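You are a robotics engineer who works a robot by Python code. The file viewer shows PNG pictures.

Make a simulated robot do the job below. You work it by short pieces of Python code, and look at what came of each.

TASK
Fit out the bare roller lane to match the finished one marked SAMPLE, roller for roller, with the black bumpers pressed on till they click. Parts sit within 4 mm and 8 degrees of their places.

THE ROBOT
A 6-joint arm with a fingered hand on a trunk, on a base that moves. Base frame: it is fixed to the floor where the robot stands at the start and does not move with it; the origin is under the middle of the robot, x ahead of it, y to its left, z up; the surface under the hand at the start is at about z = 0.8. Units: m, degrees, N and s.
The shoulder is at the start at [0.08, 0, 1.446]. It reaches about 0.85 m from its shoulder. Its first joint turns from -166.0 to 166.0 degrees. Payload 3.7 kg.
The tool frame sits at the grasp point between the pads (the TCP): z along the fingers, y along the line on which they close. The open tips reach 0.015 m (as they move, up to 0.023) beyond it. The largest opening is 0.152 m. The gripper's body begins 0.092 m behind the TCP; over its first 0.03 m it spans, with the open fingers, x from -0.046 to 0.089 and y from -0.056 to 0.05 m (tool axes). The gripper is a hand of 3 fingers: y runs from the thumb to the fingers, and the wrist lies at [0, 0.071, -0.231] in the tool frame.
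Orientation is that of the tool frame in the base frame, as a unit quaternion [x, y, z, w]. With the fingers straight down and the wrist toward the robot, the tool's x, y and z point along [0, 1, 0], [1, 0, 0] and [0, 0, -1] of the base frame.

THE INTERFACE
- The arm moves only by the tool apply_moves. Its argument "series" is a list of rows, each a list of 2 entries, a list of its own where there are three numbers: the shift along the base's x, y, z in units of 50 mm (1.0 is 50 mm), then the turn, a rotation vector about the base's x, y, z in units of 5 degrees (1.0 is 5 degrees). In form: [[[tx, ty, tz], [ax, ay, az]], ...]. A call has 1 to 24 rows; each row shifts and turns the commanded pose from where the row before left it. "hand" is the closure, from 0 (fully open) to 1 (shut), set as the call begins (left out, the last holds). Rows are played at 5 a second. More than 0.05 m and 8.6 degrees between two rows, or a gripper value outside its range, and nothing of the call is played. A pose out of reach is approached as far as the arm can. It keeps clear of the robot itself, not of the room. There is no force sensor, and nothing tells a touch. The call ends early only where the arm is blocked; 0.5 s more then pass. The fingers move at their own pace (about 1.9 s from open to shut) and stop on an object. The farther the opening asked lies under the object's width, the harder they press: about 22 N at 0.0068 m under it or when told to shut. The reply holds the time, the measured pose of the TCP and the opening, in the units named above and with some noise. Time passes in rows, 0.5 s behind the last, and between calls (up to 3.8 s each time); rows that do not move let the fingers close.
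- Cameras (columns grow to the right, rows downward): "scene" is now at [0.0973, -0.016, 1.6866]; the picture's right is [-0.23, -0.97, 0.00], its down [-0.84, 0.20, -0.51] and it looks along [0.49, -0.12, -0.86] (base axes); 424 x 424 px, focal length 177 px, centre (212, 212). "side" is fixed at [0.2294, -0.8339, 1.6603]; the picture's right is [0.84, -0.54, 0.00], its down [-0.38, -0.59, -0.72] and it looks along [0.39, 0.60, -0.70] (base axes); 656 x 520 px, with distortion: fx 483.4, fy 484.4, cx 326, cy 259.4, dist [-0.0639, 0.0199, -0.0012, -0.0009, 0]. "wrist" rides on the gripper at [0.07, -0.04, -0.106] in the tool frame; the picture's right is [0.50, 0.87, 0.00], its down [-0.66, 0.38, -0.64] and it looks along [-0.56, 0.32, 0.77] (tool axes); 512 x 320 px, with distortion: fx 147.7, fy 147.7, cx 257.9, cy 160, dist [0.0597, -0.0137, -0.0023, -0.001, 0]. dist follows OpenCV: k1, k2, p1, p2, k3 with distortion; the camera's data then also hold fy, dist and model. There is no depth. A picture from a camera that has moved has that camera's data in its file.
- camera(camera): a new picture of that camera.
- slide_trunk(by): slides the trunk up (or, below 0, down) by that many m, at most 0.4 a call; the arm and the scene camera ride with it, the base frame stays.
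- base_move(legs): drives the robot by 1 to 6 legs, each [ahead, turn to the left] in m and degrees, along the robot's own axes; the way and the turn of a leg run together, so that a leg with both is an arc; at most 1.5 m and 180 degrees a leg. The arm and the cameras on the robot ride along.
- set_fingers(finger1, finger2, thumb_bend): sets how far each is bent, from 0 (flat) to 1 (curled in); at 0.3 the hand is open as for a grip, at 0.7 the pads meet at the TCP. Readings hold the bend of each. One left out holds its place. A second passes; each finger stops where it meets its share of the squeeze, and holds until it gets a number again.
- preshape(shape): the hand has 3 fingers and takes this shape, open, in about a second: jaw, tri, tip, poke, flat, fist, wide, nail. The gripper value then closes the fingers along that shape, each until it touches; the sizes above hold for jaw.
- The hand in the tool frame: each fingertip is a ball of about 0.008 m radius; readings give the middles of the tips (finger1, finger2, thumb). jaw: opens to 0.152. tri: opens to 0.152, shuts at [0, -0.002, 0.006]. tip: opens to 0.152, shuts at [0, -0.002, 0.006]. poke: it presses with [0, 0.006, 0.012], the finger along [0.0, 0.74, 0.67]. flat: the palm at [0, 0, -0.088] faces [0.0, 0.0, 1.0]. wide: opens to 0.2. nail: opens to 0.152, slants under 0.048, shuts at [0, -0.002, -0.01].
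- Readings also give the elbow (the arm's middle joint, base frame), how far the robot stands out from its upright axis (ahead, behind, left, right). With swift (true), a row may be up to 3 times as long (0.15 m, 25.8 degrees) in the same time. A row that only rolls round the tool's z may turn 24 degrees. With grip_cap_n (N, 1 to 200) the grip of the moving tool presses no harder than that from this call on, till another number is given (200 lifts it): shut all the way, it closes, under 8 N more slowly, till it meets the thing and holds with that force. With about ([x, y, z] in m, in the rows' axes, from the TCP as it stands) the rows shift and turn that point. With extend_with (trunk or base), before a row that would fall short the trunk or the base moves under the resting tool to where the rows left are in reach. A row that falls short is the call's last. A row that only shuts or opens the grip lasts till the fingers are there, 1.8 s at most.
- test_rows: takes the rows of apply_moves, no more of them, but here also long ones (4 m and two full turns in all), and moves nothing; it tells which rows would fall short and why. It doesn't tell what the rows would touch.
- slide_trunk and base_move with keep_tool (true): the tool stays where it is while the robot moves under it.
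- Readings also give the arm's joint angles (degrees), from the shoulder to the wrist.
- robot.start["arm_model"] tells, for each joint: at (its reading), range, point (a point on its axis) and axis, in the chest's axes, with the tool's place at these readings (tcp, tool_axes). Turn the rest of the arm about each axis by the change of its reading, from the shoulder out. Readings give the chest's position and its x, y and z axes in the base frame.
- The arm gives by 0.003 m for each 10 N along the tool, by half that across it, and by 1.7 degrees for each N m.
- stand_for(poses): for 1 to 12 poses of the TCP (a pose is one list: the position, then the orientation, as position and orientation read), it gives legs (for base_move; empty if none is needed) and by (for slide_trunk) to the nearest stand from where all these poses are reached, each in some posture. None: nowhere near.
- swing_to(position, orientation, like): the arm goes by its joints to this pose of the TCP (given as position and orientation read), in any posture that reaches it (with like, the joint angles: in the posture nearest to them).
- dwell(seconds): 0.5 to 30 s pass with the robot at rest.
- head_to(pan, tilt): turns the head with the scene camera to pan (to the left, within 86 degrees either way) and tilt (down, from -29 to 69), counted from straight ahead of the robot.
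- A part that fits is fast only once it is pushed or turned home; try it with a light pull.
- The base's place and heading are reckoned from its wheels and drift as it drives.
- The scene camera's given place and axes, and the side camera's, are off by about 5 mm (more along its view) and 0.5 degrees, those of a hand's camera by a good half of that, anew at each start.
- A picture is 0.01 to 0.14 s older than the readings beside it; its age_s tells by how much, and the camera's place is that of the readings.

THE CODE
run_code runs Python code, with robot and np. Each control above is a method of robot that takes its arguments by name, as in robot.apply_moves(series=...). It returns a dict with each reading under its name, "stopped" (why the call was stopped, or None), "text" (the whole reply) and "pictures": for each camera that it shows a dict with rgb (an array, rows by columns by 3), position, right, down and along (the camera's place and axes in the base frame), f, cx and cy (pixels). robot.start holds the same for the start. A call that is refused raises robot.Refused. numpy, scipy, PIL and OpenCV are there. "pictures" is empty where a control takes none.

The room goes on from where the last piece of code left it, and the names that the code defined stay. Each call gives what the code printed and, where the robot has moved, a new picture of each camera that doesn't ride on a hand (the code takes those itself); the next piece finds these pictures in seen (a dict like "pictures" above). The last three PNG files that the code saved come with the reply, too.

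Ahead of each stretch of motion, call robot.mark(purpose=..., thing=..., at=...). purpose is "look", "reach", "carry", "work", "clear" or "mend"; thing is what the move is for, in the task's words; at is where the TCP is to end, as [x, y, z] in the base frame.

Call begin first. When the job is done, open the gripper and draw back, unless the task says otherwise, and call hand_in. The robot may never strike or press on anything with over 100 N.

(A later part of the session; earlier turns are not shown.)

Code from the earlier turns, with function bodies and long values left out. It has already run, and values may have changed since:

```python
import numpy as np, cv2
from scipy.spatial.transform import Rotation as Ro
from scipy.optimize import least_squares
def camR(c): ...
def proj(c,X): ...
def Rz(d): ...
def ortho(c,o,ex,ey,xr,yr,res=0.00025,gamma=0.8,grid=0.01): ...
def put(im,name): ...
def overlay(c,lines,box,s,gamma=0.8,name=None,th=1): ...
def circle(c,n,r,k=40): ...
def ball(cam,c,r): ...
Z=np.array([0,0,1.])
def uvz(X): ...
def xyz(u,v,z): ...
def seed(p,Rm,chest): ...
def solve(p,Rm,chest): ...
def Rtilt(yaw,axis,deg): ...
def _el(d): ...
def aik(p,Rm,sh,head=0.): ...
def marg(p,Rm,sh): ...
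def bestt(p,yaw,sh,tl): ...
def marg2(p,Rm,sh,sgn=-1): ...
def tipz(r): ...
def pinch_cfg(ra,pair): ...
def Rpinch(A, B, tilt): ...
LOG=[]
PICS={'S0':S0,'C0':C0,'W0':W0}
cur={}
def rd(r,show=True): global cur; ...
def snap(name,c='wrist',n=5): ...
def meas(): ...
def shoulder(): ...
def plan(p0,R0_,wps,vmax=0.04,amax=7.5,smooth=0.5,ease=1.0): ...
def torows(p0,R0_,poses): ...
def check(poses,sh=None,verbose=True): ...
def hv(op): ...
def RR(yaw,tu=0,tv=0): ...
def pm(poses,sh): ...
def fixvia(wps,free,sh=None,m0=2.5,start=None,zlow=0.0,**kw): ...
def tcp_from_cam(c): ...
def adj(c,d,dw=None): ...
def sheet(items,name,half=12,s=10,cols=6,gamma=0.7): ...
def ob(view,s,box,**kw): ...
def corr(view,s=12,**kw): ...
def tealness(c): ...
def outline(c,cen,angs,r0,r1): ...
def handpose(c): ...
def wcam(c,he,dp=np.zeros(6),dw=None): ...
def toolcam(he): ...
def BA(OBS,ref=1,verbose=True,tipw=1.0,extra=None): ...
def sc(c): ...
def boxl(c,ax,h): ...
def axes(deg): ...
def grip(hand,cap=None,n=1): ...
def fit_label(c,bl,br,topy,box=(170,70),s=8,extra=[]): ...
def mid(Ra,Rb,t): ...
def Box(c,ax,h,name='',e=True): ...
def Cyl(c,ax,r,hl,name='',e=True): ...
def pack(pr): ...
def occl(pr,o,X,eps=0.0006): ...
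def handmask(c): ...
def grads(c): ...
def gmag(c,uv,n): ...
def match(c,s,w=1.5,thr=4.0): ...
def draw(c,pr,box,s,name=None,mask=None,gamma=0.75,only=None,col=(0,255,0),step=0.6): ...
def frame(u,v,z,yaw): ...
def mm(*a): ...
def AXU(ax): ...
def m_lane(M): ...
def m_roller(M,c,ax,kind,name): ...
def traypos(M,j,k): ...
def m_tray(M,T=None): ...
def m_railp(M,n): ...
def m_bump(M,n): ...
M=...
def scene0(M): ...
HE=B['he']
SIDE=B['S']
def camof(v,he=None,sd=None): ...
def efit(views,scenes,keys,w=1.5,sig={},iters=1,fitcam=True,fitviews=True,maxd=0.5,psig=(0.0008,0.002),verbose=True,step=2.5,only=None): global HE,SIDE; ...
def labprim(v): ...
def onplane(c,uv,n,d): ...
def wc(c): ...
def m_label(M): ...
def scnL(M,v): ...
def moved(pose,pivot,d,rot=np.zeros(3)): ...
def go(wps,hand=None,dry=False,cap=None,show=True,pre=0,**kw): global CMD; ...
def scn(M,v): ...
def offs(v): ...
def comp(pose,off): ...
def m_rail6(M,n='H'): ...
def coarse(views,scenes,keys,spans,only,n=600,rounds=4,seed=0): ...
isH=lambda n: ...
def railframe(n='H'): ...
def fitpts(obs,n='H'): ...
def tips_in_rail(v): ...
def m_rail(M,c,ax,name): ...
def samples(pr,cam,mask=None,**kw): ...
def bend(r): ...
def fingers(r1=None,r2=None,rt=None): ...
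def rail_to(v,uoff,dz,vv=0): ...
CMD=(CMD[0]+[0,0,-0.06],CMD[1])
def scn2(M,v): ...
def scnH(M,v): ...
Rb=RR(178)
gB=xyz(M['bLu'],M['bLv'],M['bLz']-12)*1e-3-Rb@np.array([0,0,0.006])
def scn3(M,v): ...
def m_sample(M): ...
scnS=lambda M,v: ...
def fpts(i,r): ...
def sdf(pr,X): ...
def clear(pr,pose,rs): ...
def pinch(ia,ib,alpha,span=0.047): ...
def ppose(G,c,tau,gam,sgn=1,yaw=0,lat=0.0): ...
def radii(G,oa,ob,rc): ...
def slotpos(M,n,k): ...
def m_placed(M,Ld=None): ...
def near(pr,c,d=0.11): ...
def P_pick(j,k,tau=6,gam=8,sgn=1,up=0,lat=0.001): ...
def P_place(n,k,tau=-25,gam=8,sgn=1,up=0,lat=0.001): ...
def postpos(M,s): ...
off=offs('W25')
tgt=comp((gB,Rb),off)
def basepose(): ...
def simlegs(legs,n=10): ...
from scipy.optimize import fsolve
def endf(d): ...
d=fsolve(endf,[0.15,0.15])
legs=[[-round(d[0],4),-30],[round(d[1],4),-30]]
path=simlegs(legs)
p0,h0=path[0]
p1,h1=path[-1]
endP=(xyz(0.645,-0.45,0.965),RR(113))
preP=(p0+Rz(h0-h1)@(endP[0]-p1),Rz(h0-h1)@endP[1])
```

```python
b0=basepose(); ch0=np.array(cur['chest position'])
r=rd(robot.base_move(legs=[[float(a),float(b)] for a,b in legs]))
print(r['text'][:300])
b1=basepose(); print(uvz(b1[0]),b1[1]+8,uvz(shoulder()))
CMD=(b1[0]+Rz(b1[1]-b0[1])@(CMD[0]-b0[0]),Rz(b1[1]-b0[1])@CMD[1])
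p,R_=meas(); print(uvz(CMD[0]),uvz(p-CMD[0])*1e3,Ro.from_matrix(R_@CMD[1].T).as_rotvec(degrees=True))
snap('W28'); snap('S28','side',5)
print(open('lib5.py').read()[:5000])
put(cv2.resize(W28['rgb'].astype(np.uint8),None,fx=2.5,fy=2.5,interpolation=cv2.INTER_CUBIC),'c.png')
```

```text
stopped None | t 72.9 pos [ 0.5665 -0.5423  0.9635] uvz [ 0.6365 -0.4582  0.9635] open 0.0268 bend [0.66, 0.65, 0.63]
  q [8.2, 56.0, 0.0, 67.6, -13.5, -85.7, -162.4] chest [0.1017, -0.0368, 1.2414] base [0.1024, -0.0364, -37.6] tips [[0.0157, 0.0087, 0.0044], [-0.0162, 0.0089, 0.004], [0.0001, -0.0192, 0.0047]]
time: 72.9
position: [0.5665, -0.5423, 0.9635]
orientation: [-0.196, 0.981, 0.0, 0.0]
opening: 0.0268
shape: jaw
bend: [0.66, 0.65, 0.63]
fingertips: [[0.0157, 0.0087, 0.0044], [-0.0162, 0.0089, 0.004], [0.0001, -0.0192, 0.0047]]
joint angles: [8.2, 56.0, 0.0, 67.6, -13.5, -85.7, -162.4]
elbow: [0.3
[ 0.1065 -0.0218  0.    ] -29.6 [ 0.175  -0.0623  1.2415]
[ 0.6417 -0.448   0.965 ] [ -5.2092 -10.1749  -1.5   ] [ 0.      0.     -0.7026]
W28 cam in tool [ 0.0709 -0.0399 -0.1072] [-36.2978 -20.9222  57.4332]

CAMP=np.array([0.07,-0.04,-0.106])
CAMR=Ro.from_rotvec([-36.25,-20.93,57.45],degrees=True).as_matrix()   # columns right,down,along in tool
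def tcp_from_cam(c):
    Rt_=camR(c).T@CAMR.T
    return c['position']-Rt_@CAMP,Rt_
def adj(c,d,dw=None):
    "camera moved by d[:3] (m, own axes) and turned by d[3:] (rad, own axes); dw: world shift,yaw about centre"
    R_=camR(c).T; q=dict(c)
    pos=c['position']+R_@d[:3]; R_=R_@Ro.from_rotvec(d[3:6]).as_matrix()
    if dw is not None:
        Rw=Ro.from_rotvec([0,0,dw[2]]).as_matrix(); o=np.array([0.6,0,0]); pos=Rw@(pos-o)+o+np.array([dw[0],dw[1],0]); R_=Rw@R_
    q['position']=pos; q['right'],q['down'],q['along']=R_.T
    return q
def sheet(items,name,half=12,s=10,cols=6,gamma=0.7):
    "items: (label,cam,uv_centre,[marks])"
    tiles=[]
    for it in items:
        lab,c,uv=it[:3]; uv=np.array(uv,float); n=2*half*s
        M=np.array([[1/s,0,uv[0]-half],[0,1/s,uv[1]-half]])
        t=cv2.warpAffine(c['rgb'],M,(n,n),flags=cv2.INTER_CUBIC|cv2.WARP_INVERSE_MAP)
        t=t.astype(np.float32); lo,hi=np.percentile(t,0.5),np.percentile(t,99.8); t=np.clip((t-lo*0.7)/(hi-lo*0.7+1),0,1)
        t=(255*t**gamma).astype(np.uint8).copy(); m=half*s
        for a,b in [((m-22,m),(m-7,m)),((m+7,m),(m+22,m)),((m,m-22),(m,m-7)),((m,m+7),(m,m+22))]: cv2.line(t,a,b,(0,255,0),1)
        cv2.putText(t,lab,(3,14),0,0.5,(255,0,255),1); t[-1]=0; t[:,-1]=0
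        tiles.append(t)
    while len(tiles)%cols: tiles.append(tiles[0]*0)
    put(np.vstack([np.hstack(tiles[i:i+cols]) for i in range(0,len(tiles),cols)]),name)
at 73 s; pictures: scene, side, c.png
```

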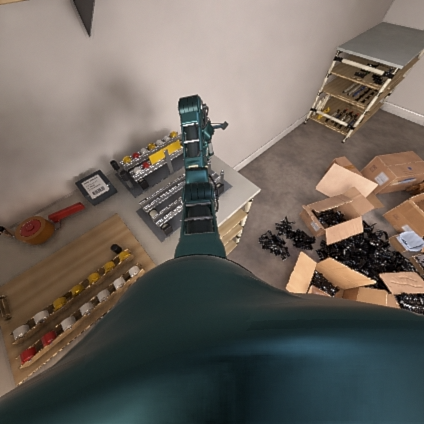

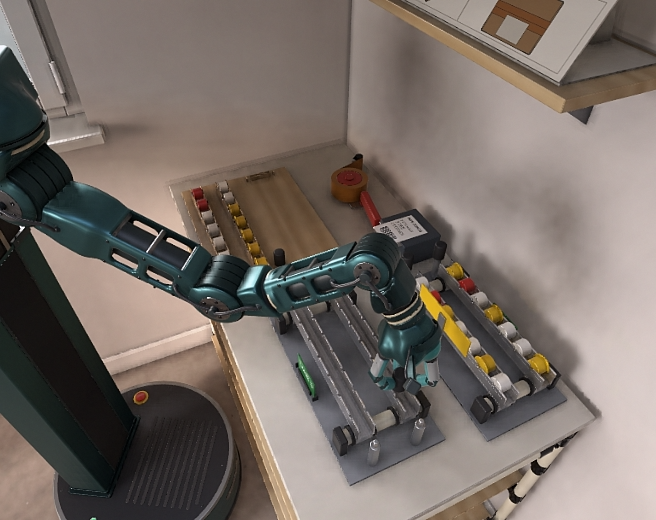

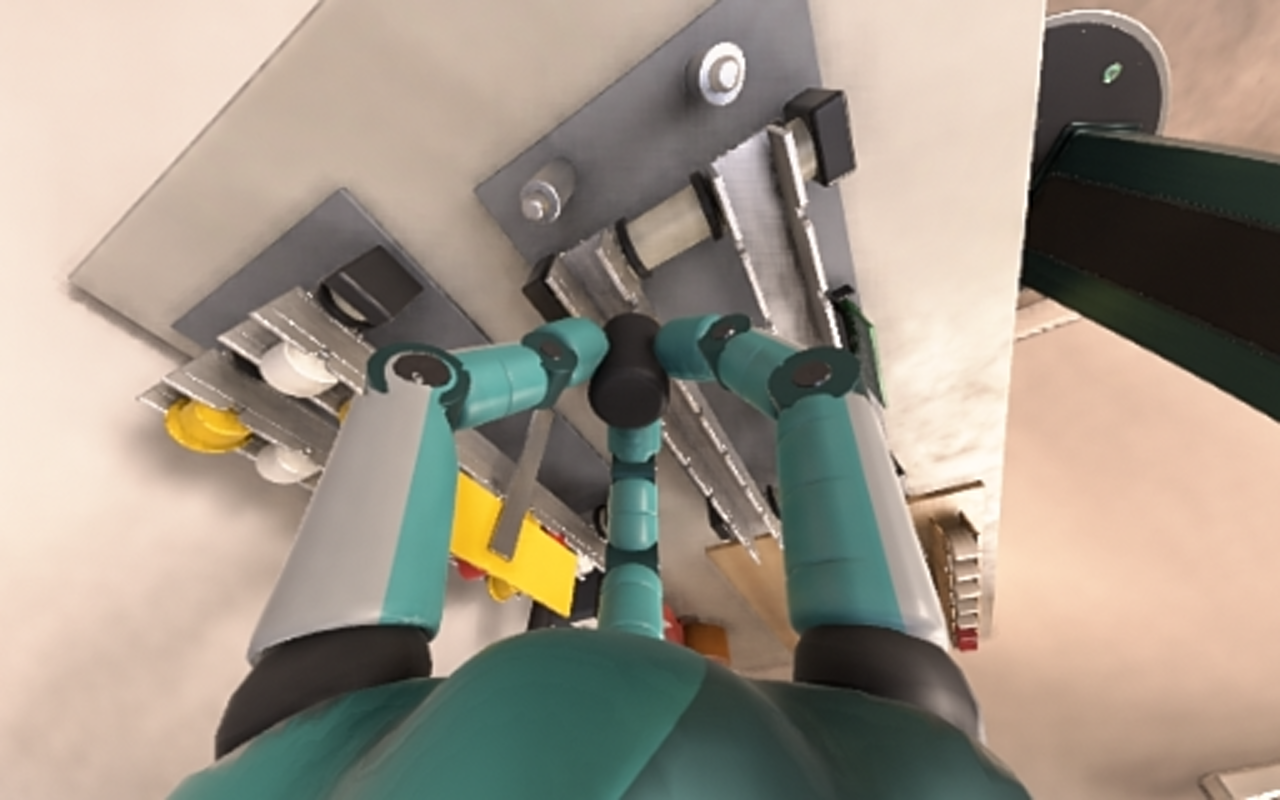

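```python
print(cur['chest axes'],LOG[-2]['chest axes'])
a0=np.array(LOG[-2]['chest axes'])[0]; a1=np.array(cur['chest axes'])[0]
print(np.degrees(np.arctan2(a0[1],a0[0])),np.degrees(np.arctan2(a1[1],a1[0])))
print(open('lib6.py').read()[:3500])
print(S28['position'],S26['position'],SIDE,HE)
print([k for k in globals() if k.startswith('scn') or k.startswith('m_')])
print(W28.keys())
```

```text
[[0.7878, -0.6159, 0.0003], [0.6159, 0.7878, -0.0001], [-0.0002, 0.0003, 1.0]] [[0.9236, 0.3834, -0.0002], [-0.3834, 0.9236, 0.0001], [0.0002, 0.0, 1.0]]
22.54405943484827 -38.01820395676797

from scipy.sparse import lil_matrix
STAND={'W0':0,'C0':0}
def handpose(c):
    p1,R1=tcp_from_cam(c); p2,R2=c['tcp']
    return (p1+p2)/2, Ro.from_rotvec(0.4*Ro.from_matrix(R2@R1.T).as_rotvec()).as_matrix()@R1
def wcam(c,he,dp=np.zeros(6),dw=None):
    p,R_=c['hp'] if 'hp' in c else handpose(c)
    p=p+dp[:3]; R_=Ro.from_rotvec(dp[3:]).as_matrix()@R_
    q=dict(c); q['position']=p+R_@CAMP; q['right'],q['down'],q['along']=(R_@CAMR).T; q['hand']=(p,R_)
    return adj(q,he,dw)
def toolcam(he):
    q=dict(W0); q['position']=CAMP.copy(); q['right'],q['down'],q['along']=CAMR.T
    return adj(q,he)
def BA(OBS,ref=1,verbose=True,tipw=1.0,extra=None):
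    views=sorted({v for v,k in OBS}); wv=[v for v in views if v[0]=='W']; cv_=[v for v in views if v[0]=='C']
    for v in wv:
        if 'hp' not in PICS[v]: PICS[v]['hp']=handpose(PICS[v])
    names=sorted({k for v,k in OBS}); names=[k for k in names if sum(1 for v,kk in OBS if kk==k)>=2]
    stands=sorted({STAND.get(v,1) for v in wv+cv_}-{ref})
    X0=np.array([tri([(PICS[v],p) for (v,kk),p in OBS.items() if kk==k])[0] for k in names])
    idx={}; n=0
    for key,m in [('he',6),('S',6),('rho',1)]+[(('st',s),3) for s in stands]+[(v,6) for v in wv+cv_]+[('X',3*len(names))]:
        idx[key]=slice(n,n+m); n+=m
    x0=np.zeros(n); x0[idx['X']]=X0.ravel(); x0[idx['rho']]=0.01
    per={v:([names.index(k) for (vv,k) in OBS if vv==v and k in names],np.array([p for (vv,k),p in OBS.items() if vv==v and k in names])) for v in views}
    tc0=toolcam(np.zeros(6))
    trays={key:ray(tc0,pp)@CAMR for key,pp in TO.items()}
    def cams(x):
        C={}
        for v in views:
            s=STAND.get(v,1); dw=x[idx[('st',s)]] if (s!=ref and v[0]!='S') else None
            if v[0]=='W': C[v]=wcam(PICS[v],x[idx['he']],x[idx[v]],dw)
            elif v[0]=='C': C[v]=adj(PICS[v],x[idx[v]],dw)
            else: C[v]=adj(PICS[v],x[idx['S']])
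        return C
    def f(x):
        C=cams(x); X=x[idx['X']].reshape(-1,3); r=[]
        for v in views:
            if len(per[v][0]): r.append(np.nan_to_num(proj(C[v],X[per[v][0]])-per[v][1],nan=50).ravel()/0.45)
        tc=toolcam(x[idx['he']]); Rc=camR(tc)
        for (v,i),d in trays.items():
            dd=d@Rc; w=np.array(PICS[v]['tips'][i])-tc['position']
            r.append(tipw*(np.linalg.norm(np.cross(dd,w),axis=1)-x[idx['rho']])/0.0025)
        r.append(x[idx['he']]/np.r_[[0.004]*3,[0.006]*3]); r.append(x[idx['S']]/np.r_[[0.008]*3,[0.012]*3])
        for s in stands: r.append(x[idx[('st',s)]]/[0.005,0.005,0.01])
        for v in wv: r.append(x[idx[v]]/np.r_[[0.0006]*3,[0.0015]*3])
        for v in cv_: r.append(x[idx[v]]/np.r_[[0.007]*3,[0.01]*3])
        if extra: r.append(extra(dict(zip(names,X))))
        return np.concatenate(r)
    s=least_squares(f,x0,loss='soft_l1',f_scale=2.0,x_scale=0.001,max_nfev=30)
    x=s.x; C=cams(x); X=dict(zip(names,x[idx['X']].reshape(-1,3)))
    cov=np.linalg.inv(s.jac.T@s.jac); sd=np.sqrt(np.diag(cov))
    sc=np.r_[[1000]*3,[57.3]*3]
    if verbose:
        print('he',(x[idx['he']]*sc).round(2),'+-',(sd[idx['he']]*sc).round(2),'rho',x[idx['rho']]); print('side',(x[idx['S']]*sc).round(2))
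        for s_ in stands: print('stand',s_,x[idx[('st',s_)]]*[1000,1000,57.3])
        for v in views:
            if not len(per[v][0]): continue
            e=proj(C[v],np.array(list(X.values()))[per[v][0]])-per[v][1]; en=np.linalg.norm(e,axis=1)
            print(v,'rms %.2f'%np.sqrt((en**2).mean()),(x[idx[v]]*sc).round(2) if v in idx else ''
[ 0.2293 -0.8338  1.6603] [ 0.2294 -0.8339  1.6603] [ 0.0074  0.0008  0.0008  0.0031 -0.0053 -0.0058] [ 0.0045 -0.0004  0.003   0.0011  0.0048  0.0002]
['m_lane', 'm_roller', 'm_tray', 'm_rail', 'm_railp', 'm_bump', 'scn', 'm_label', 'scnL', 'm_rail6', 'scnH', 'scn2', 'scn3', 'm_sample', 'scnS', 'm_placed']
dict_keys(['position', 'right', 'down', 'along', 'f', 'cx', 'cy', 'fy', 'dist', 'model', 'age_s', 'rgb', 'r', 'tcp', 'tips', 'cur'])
at 73 s; pictures: none, as the robot has not moved
```

```python
dh=-38.018-22.544
CMD=(np.array(cur['chest position'])*[1,1,0]+Rz(dh)@(preP[0]-ch0*[1,1,0]),Rz(dh)@preP[1])
p,R_=meas(); print(uvz(CMD[0]),uvz(p-CMD[0])*1e3,Ro.from_matrix(R_@CMD[1].T).as_rotvec(degrees=True))
src='''
GO=xyz(0.62,-0.40,0)
def gT(M): return Rz(M['gyaw']),xyz(M['gu'],M['gv'],0)*1e-3
def gapply(pr,M):
    Rg,t=gT(M); return [(k,GO+Rg@(c-GO)+t,ax@Rg.T,h,nm,e) for k,c,ax,h,nm,e in pr]
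def bake():
    global SIDE
    Rg,t=gT(M)
    for a in ('l','t','A','B','L','S','bR','bL'):
        q=uvz(GO+Rg@(xyz(M[a+'u'],M[a+'v'],0)*1e-3-GO)+t)*1e3; M[a+'u'],M[a+'v']=float(q[0]),float(q[1])
        if a+'yaw' in M: M[a+'yaw']+=M['gyaw']
    c0=PICS['S28']; c=adj(c0,SIDE); R0_=camR(c0).T
    SIDE=np.r_[R0_.T@(GO+Rg@(c['position']-GO)+t-c0['position']),Ro.from_matrix(R0_.T@Rg@camR(c).T).as_rotvec()]
    M.update(gu=0,gv=0,gyaw=0)
def m_fixed(M): return m_lane(M)+m_rail6(M,'A')+m_rail6(M,'B')+m_label(M)
def toolpr(pr,v):
    "primitives given in the tool frame -> world, for view v"
    hp,hR=camof(v)['hand']; return [(k,hp+hR@c,ax@hR.T,h,nm,e) for k,c,ax,h,nm,e in pr]
def m_hb(M):
    "held bumper in the tool frame: hx,hy,hz = middle of its top, hrx,hry tilt"
    Rr=Ro.from_rotvec([M['hrx'],M['hry'],0],degrees=True).as_matrix(); ax=Rr.T
    return [Cyl(mm(M['hx'],M['hy'],M['hz'])+ax[2]*M['Bh']/2e3,ax,M['Br']*1e-3,M['Bh']/2e3,'hb')]
'''
open('lib12.py','w').write(src); exec(src)
M.update(gu=0,gv=0,gyaw=0,hx=0,hy=0,hz=-6,hrx=0,hry=0)
print(m_label(M)[0][4], len(m_sample(M)))
def scnG(M,v): return gapply(m_fixed(M),M)
print(coarse(['W28'],scnG,['gu','gv','gyaw'],[10,10,1.2],only=None))
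efit(['W28'],scnG,['gu','gv','gyaw'],w=1.5,fitcam=False,sig=dict(gu=10,gv=10,gyaw=1),iters=2)
efit(['W28'],scnG,['gu','gv','gyaw'],w=1.0,fitcam=False,sig=dict(gu=10,gv=10,gyaw=1),iters=2)
draw(camof('W28'),scnG(M,0)+toolpr(m_hb(M),'W28'),(150,0,390,200),5,'c.png',handmask(W28));
```

```text
[ 0.6345 -0.4579  0.965 ] [ 1.9468 -0.2574 -1.5   ] [0.     0.     0.1594]
label 137
[ -7.8024 -11.2447  -0.607 ]
gu=-7.1(0.8) gv=-10.6(0.8) gyaw=-0.66
  W28 863 med 0.32 [-0.  -0.   0.6] [-0.02 -0.09  0.  ]
gu=-7.1(0.8) gv=-10.6(0.8) gyaw=-0.64
  W28 800 med 0.26 [-0.  -0.   0.6] [-0.02 -0.05  0.  ]
at 73 s; pictures: c.png
```

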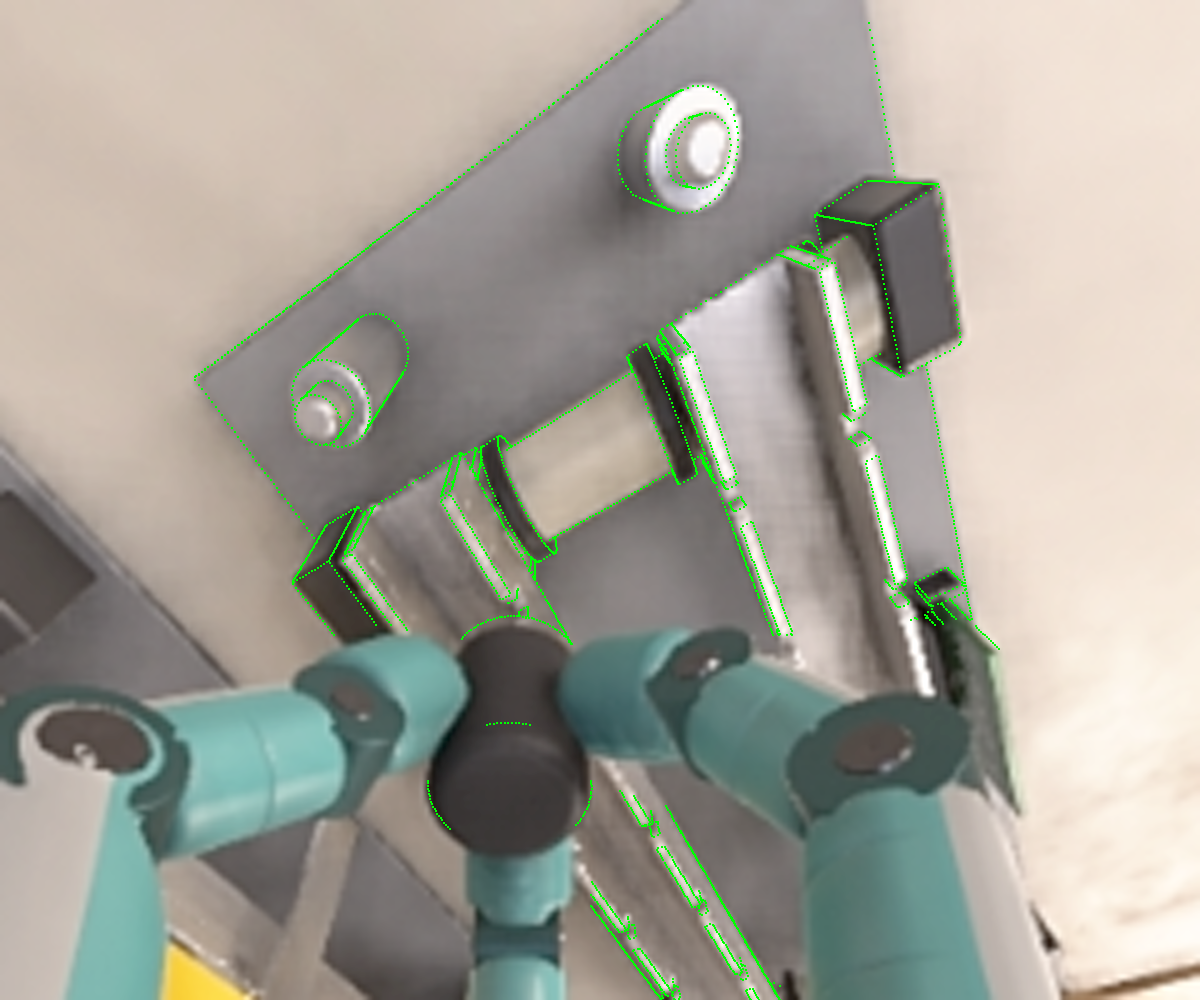

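```python
Mold=dict(M); SIDEold=SIDE.copy()
bake()
print(uvz(postpos(M,1)),uvz(postpos(M,-1)))
ims=[]
for v in ('W26','W27','W28'):
    ims.append(draw(camof(v),toolpr(m_hb(M),v),(222,115,282,185),8,None,None,gamma=0.5))
put(np.hstack(ims),'a.png')
c=camof('S28'); uv=proj(c,camof('W28')['hand'][0]); print(uv)
x,y=uv.astype(int)
a=draw(c,toolpr(m_hb(M),'W28')+m_lane(M),(x-45,y-25,x+35,y+85),9,None,None,gamma=0.6)
b=overlay(c,[],(x-45,y-25,x+35,y+85),9,0.6)
put(np.hstack([a,b]),'b.png')
```

```text
[ 0.6563 -0.5116  0.8037] [ 0.5667 -0.5109  0.8037]
[399.8917 375.745 ]
at 73 s; pictures: a.png, b.png
```

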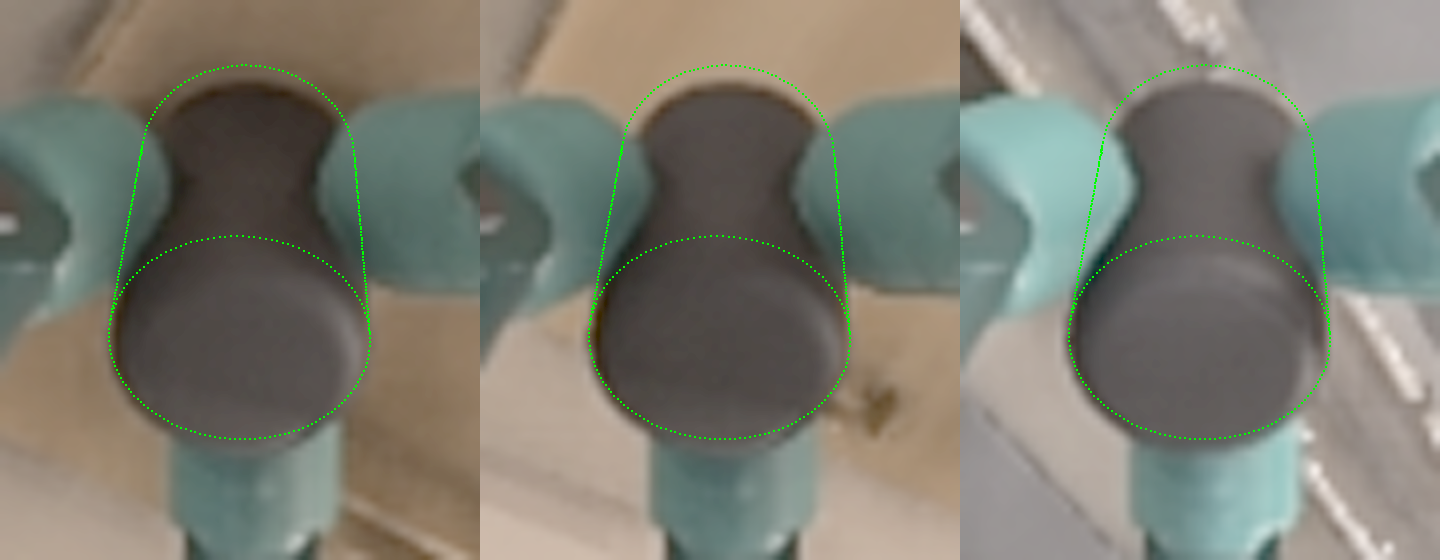

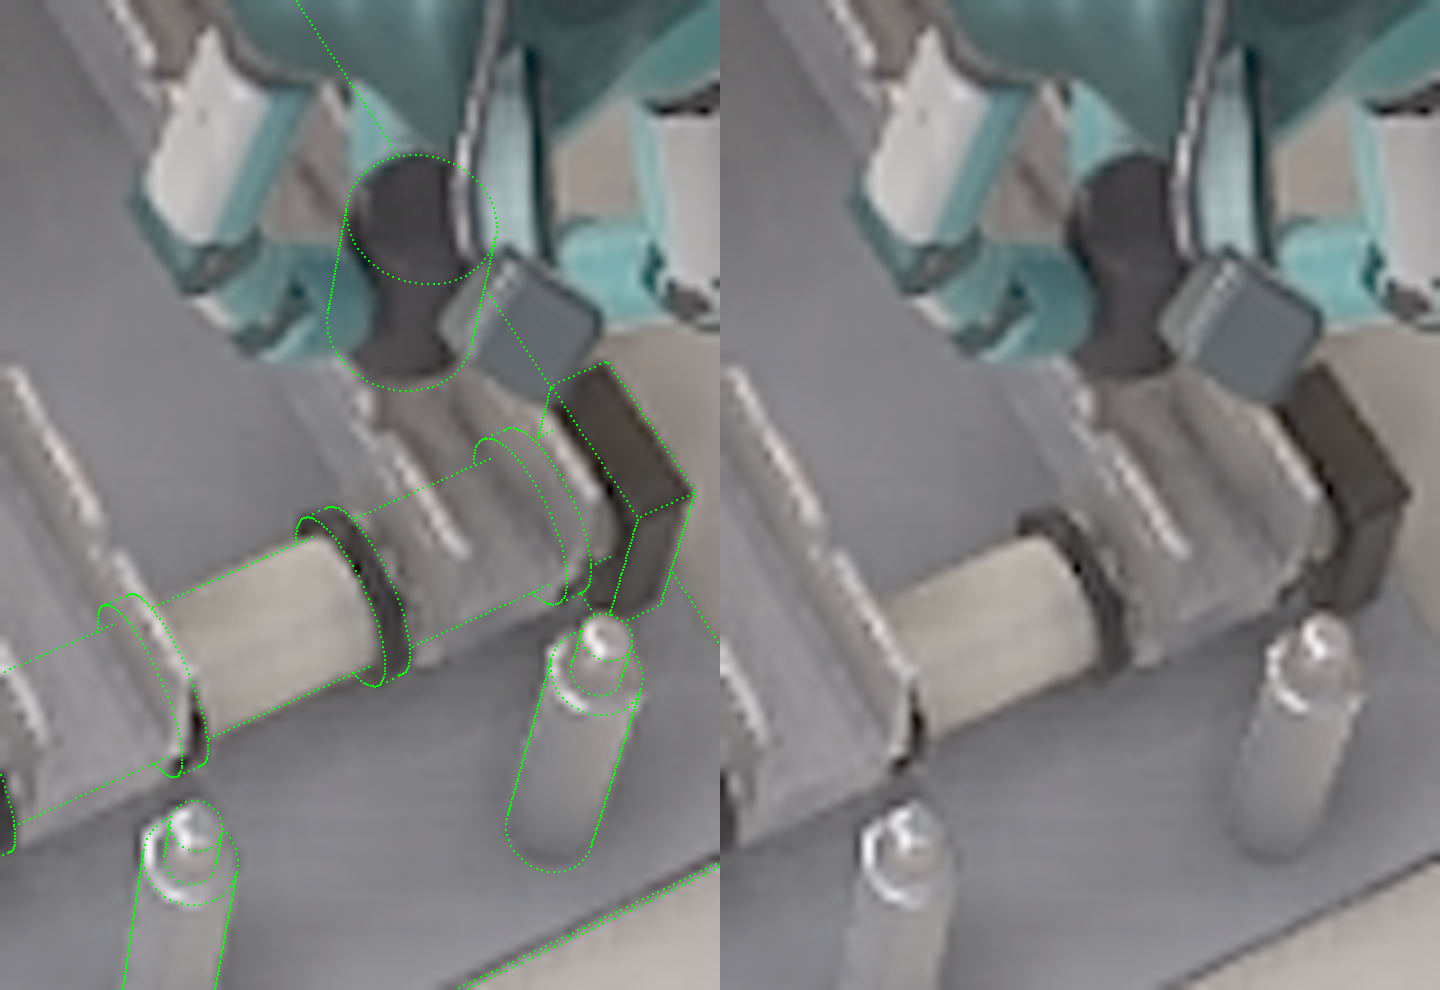

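```python
src='''
def fitheld(views,model,keys,sig,sel,w=2.0,iters=3,verbose=True):
    "fit a held thing (tool-frame primitives); sel(v,s)->bool per sample"
    x00=np.array([M[k] for k in keys]); sg=np.array([sig.get(k,3.0) for k in keys])
    for it in range(iters):
        D={}
        for v in views:
            c=camof(v); grads(PICS[v]); c['G']=PICS[v]['G']; s=samples(toolpr(model(M),v),c,None,step=0.7)
            ok=sel(v,s); s={k:a[ok] for k,a in s.items()}; D[v]=(c,match(c,s,w if it<iters-1 else w*0.6,thr=3.0))
        def f(x):
            MM=dict(M); MM.update(zip(keys,x)); r=[]
            for v,(c,m) in D.items():
                Cc,A=pack(toolpr(model(MM),v)); X=Cc[m['I']]+np.einsum('nij,nj->ni',A[m['I']],m['L'])
                r.append(((proj(c,X)-m['m'])*m['n']).sum(1)*m['w']/0.6)
            return np.r_[np.concatenate(r),(x-x00)/sg]
        s=least_squares(f,[M[k] for k in keys],loss='soft_l1',diff_step=None,x_scale=1.0)
        M.update({k:float(a) for k,a in zip(keys,s.x)})
    sd=np.sqrt(np.diag(np.linalg.inv(s.jac.T@s.jac)))
    if verbose: print(' '.join('%s=%.1f(%.1f)'%(k,M[k],e) for k,e in zip(keys,sd)),'n',[len(m['I']) for c,m in D.values()],'med',np.median(np.abs(s.fun)).round(2))
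    return D
def selb(v,s):
    y=s['uv'][:,1]
    return ((s['L'][:,2]==1)&(y<130.5))|((s['L'][:,2]==-1)&(y>156))|((np.abs(s['L'][:,2])<1)&(y>152))
'''
open('lib12.py','a').write(src); exec(src)
# hand height while the bumper stood on the board
Mn=dict(M); Sn=SIDE.copy(); M.update(Mold); M.update(gu=0,gv=0,gyaw=0)
efit(['W26'],lambda M,v:m_tray(M),[],w=1.2,fitcam=False,iters=2)
hp,hR=camof('W26')['hand']; print(uvz(hp)*1e3,'bumper top in tool',hR.T@(xyz(M['bLu'],M['bLv'],M['bLz'])*1e-3-hp)*1e3,'up',hR.T@Z)
M.update(Mn)
M.update(hx=-1,hy=0.6,hz=-6)
for keys in (['hx','hy','Br'],['hx','hy','hz','Br','Bh']):
    fitheld(['W26','W27','W28'],m_hb,keys,dict(hz=1.0,Bh=1.0,Br=1),selb)
put(np.hstack([draw(camof(v),toolpr(m_hb(M),v),(222,115,282,185),8,None,None,gamma=0.5) for v in ('W26','W27','W28')]),'a.png')
```

```text
W26 268 med 0.27 [ 0.1  0.7 -0.1] [ 0.01  0.02 -0.04]
[743.4191 380.4778 839.2178] bumper top in tool [-1.0772 -0.4633 -5.9483] up [ 0.0041 -0.0053 -1.    ]
hx=-1.8(0.1) hy=1.0(0.1) Br=13.9(0.0) n [131, 140, 140] med 0.3
hx=-1.8(0.7) hy=1.0(0.4) hz=-5.8(1.0) Br=14.0(0.1) Bh=36.3(0.5) n [130, 139, 139] med 0.28
at 73 s; pictures: a.png
```

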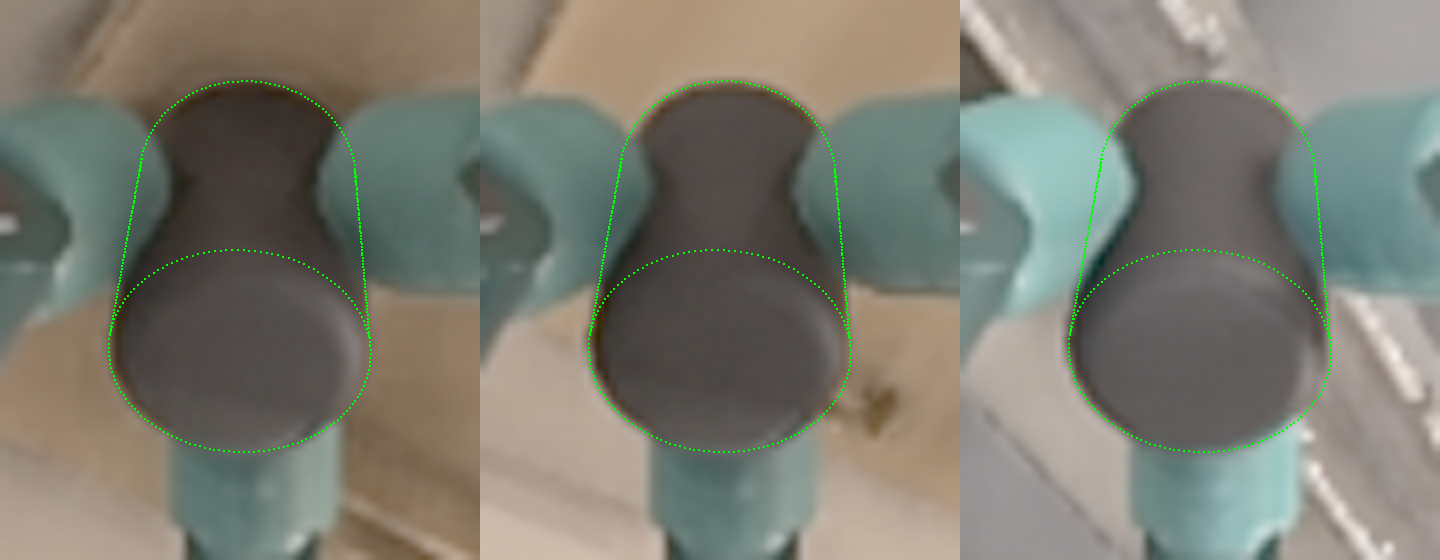

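```python
M['Bh']=36.8
def bump_pose(s,zbot,yaw):
    R_=RR(yaw); b=m_hb(M)[0]; bot=b[1]+b[2][2]*(31.4+5.8-M['Bh']/2)*1e-3
    R_=R_@Ro.from_rotvec([M['hrx'],M['hry'],0],degrees=True).as_matrix().T
    p=postpos(M,s); p[2]=zbot
    return (p-R_@bot,R_)
sh=shoulder()
print({y:[round(marg2(*bump_pose(1,z,y),sh),1) for z in (0.8935,0.872,0.862)] for y in (105,110,113,116,120)})
hov=bump_pose(1,0.8935,114)
robot.mark(purpose='carry',thing='black bumper',at=bump_pose(1,0.8723,114)[0].tolist())
go([(hov[0]+Z*0.018,hov[1]),hov],vmax=0.03)
snap('W29'); snap('S29','side',5)
def scnF(M,v): return m_fixed(M)
efit(['W29'],scnF,[],w=1.5,fitcam=False,iters=2,psig=(0.0015,0.003)); efit(['W29'],scnF,[],w=1.0,fitcam=False,iters=1,psig=(0.0015,0.003))
off=offs('W29')
draw(camof('W29'),scnF(M,0)+toolpr(m_hb(M),'W29'),(150,20,390,200),5,'c.png',handmask(W29));
c=camof('S29'); x,y=proj(c,camof('W29')['hand'][0]).astype(int)
put(np.hstack([draw(c,toolpr(m_hb(M),'W29')+m_lane(M),(x-45,y-25,x+35,y+65),9,None,None,gamma=0.6),overlay(c,[],(x-45,y-25,x+35,y+65),9,0.6)]),'b.png')
```

```text
{105: [np.float64(3.2), np.float64(0.6), np.float64(-1.6)], 110: [np.float64(4.6), np.float64(2.4), np.float64(0.9)], 113: [np.float64(5.2), np.float64(3.2), np.float64(1.8)], 116: [np.float64(5.7), np.float64(3.7), np.float64(2.5)], 120: [np.float64(2.8), np.float64(3.4), np.float64(3.1)]}
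   rows 4 q4 min 35 q6 min -82 max -63 q7 -163..-162 maxstep 12 elbow z 1.09
stopped None | t 74.3 pos [ 0.5791 -0.6003  0.9247] uvz [ 0.657  -0.5139  0.9247] open 0.0268 bend [0.66, 0.65, 0.63]
  q [11.3, 66.4, 0.0, 35.4, -11.9, -63.3, -161.7] chest [0.102, -0.0372, 1.2414] base [0.1024, -0.0364, -37.6] tips [[0.0157, 0.0087, 0.0044], [-0.0162, 0.0089, 0.004], [0.0001, -0.0192, 0.0047]]
   err mm [ 1.7 -0.6 -0.2] deg [-0.22 -0.08  0.01]
W29 cam in tool [ 0.071  -0.0391 -0.1068] [-36.2701 -20.9522  57.453 ]

  W29 598 med 0.27 [ 0.7 -0.2  0.5] [ 0.1  -0.1   0.14]

  W29 578 med 0.27 [ 0.7 -0.1  0.5] [ 0.07 -0.09  0.09]
   true-cmd [ 1.8 -0.5  0.7] [-0.13 -0.18  0.1 ]
at 74 s; pictures: scene, side, c.png, b.png
```

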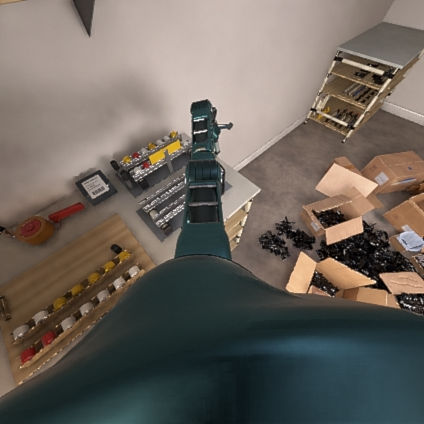

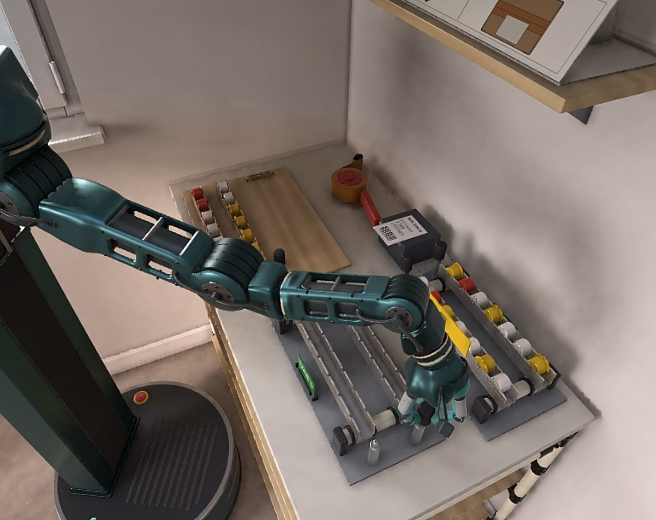

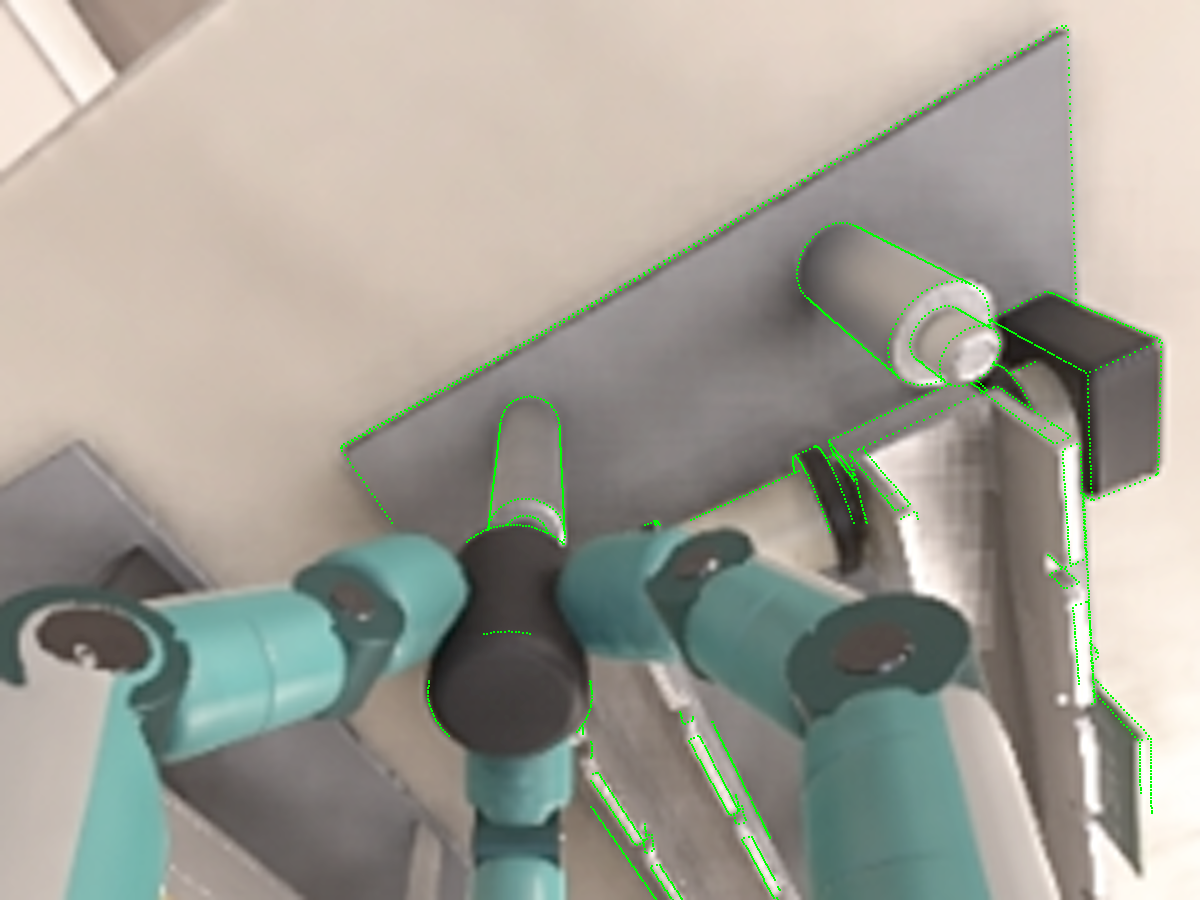

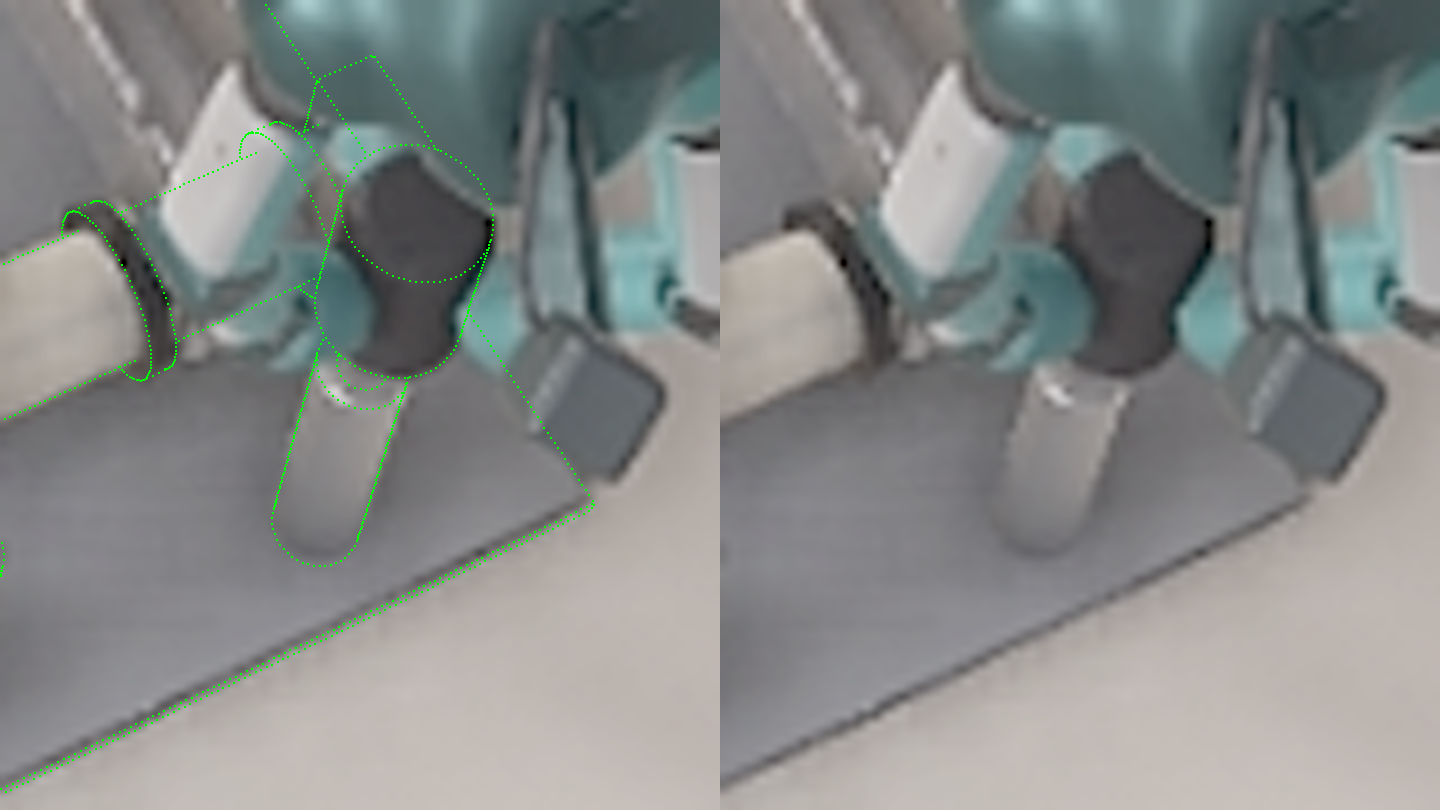

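```python
a=comp(bump_pose(1,0.889,115),off); b=comp(bump_pose(1,0.879,115),off)
go([a,b],vmax=0.008)
def look(n,side=True,scene=None,w=(1.5,1.0),verbose=False):
    v='W%d'%n; snap(v)
    if side: snap('S%d'%n,'side',5)
    for ww in w: efit([v],scene or scnF,[],w=ww,fitcam=False,iters=2 if ww==w[0] else 1,psig=(0.0015,0.003),verbose=(ww==w[-1]))
    return offs(v)
def showb(n,extra=None):
    v='W%d'%n; pr=toolpr(m_hb(M),v) if extra is None else extra
    a=draw(camof(v),scnF(M,0)+pr,(212,85,292,185),8,None,None,gamma=0.6)
    c=camof('S%d'%n); x,y=proj(c,pr[0][1]).astype(int)
    b=draw(c,pr+m_lane(M),(x-22,y-28,x+22,y+52),10,None,None,gamma=0.6); d=overlay(c,[],(x-22,y-28,x+22,y+52),10,0.6)
    put(np.hstack([a,b,d]),'b.png')
o2=look(30); fitheld(['W30'],m_hb,['hx','hy','hz'],dict(hx=0.5,hy=0.5,hz=3),selb); showb(30)
print('bumper centre vs post',uvz(toolpr(m_hb(M),'W30')[0][1]-postpos(M,1))*1e3)
```

```text
rows 3 q4 min 34 q6 min -63 max -61 q7 -163..-163 maxstep 1 elbow z 1.13
stopped None | t 75.4 pos [ 0.5786 -0.599   0.9078] uvz [ 0.6563 -0.5126  0.9078] open 0.027 bend [0.66, 0.65, 0.63]
  q [11.4, 65.8, 0.0, 33.3, -11.6, -60.9, -162.2] chest [0.102, -0.0372, 1.2414] base [0.1024, -0.0364, -37.6] tips [[0.0157, 0.0087, 0.0044], [-0.0162, 0.0089, 0.004], [0.0001, -0.0192, 0.0047]]
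   err mm [ 2.8  0.1 -1.9] deg [0.04 0.01 0.06]
W30 cam in tool [ 0.0712 -0.0389 -0.1073] [-36.2463 -20.8602  57.6615]

  W30 588 med 0.27 [0.2 0.2 0.9] [ 0.03 -0.05  0.11]
   true-cmd [ 2.3  0.4 -0.4] [0.08 0.03 0.07]
hx=-1.8(0.2) hy=0.7(0.1) hz=-6.0(0.3) n [140] med 0.29
bumper centre vs post [ 0.5885  0.8596 93.1251]
at 75 s; pictures: scene, side, b.png
```

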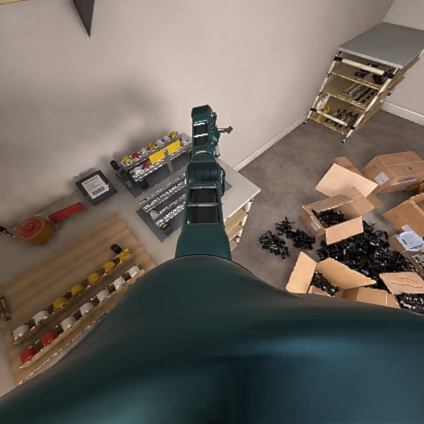

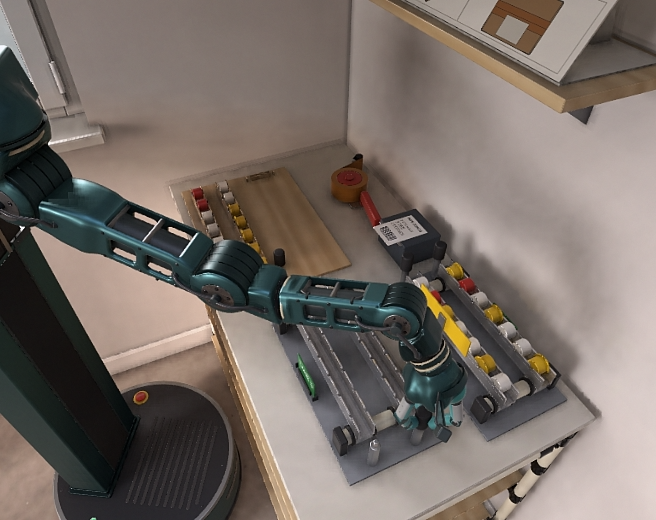

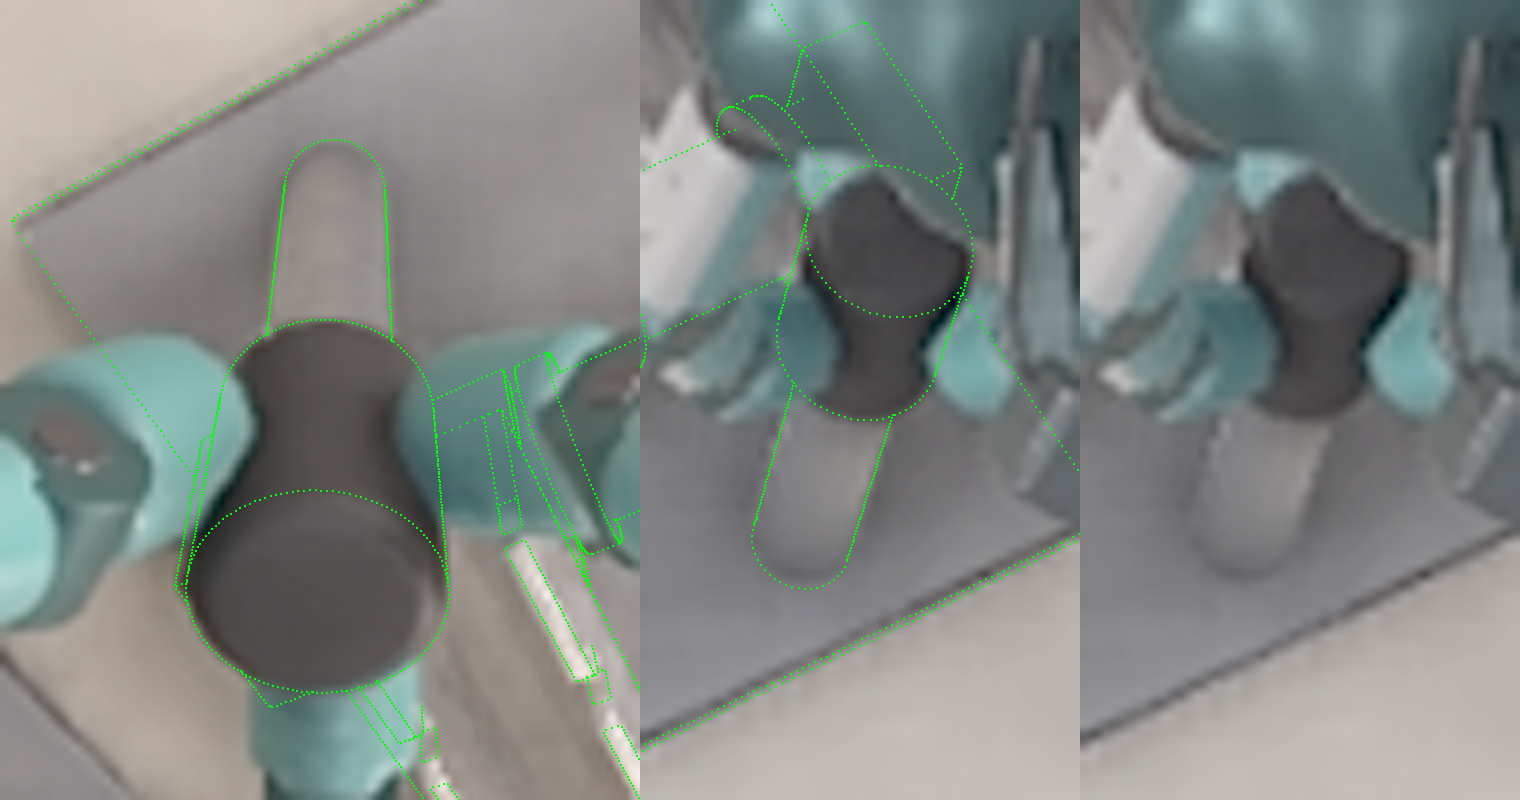

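```python
tgt=(CMD[0]+xyz(-0.0004,-0.0005,-0.014),CMD[1])
robot.mark(purpose='work',thing='black bumper',at=(CMD[0]-Z*0.006).tolist())
go([tgt],vmax=0.005)
o2=look(31); fitheld(['W31'],m_hb,['hx','hy','hz'],dict(hx=0.3,hy=0.3,hz=5),selb,w=3); showb(31)
print('bumper centre vs post',uvz(toolpr(m_hb(M),'W31')[0][1]-postpos(M,1))*1e3)
```

```text
rows 4 q4 min 31 q6 min -61 max -58 q7 -162..-162 maxstep 1 elbow z 1.13
stopped None | t 76.7 pos [ 0.5778 -0.5988  0.9024] uvz [ 0.6555 -0.5126  0.9024] open 0.0275 bend [0.66, 0.65, 0.63]
  q [11.4, 65.7, 0.0, 31.8, -11.7, -58.9, -161.8] chest [0.1025, -0.0356, 1.2408] base [0.1024, -0.0364, -37.6] tips [[0.0157, 0.0087, 0.0044], [-0.0176, 0.0102, 0.0048], [0.0, -0.0175, 0.0055]]
   err mm [2.4 0.7 6.7] deg [-0.35 -0.26  0.06]
W31 cam in tool [ 0.0702 -0.0392 -0.1068] [-36.2264 -21.1249  57.4316]

  W31 572 med 0.29 [ 0.4 -0.2  0.7] [ 0.08 -0.13  0.01]
   true-cmd [2.7 0.8 7.8] [-0.27 -0.49  0.04]
hx=-1.3(0.2) hy=0.5(0.1) hz=-7.6(0.3) n [146] med 0.24
bumper centre vs post [ 0.4615  0.1278 89.0291]
at 77 s; pictures: scene, side, b.png
```

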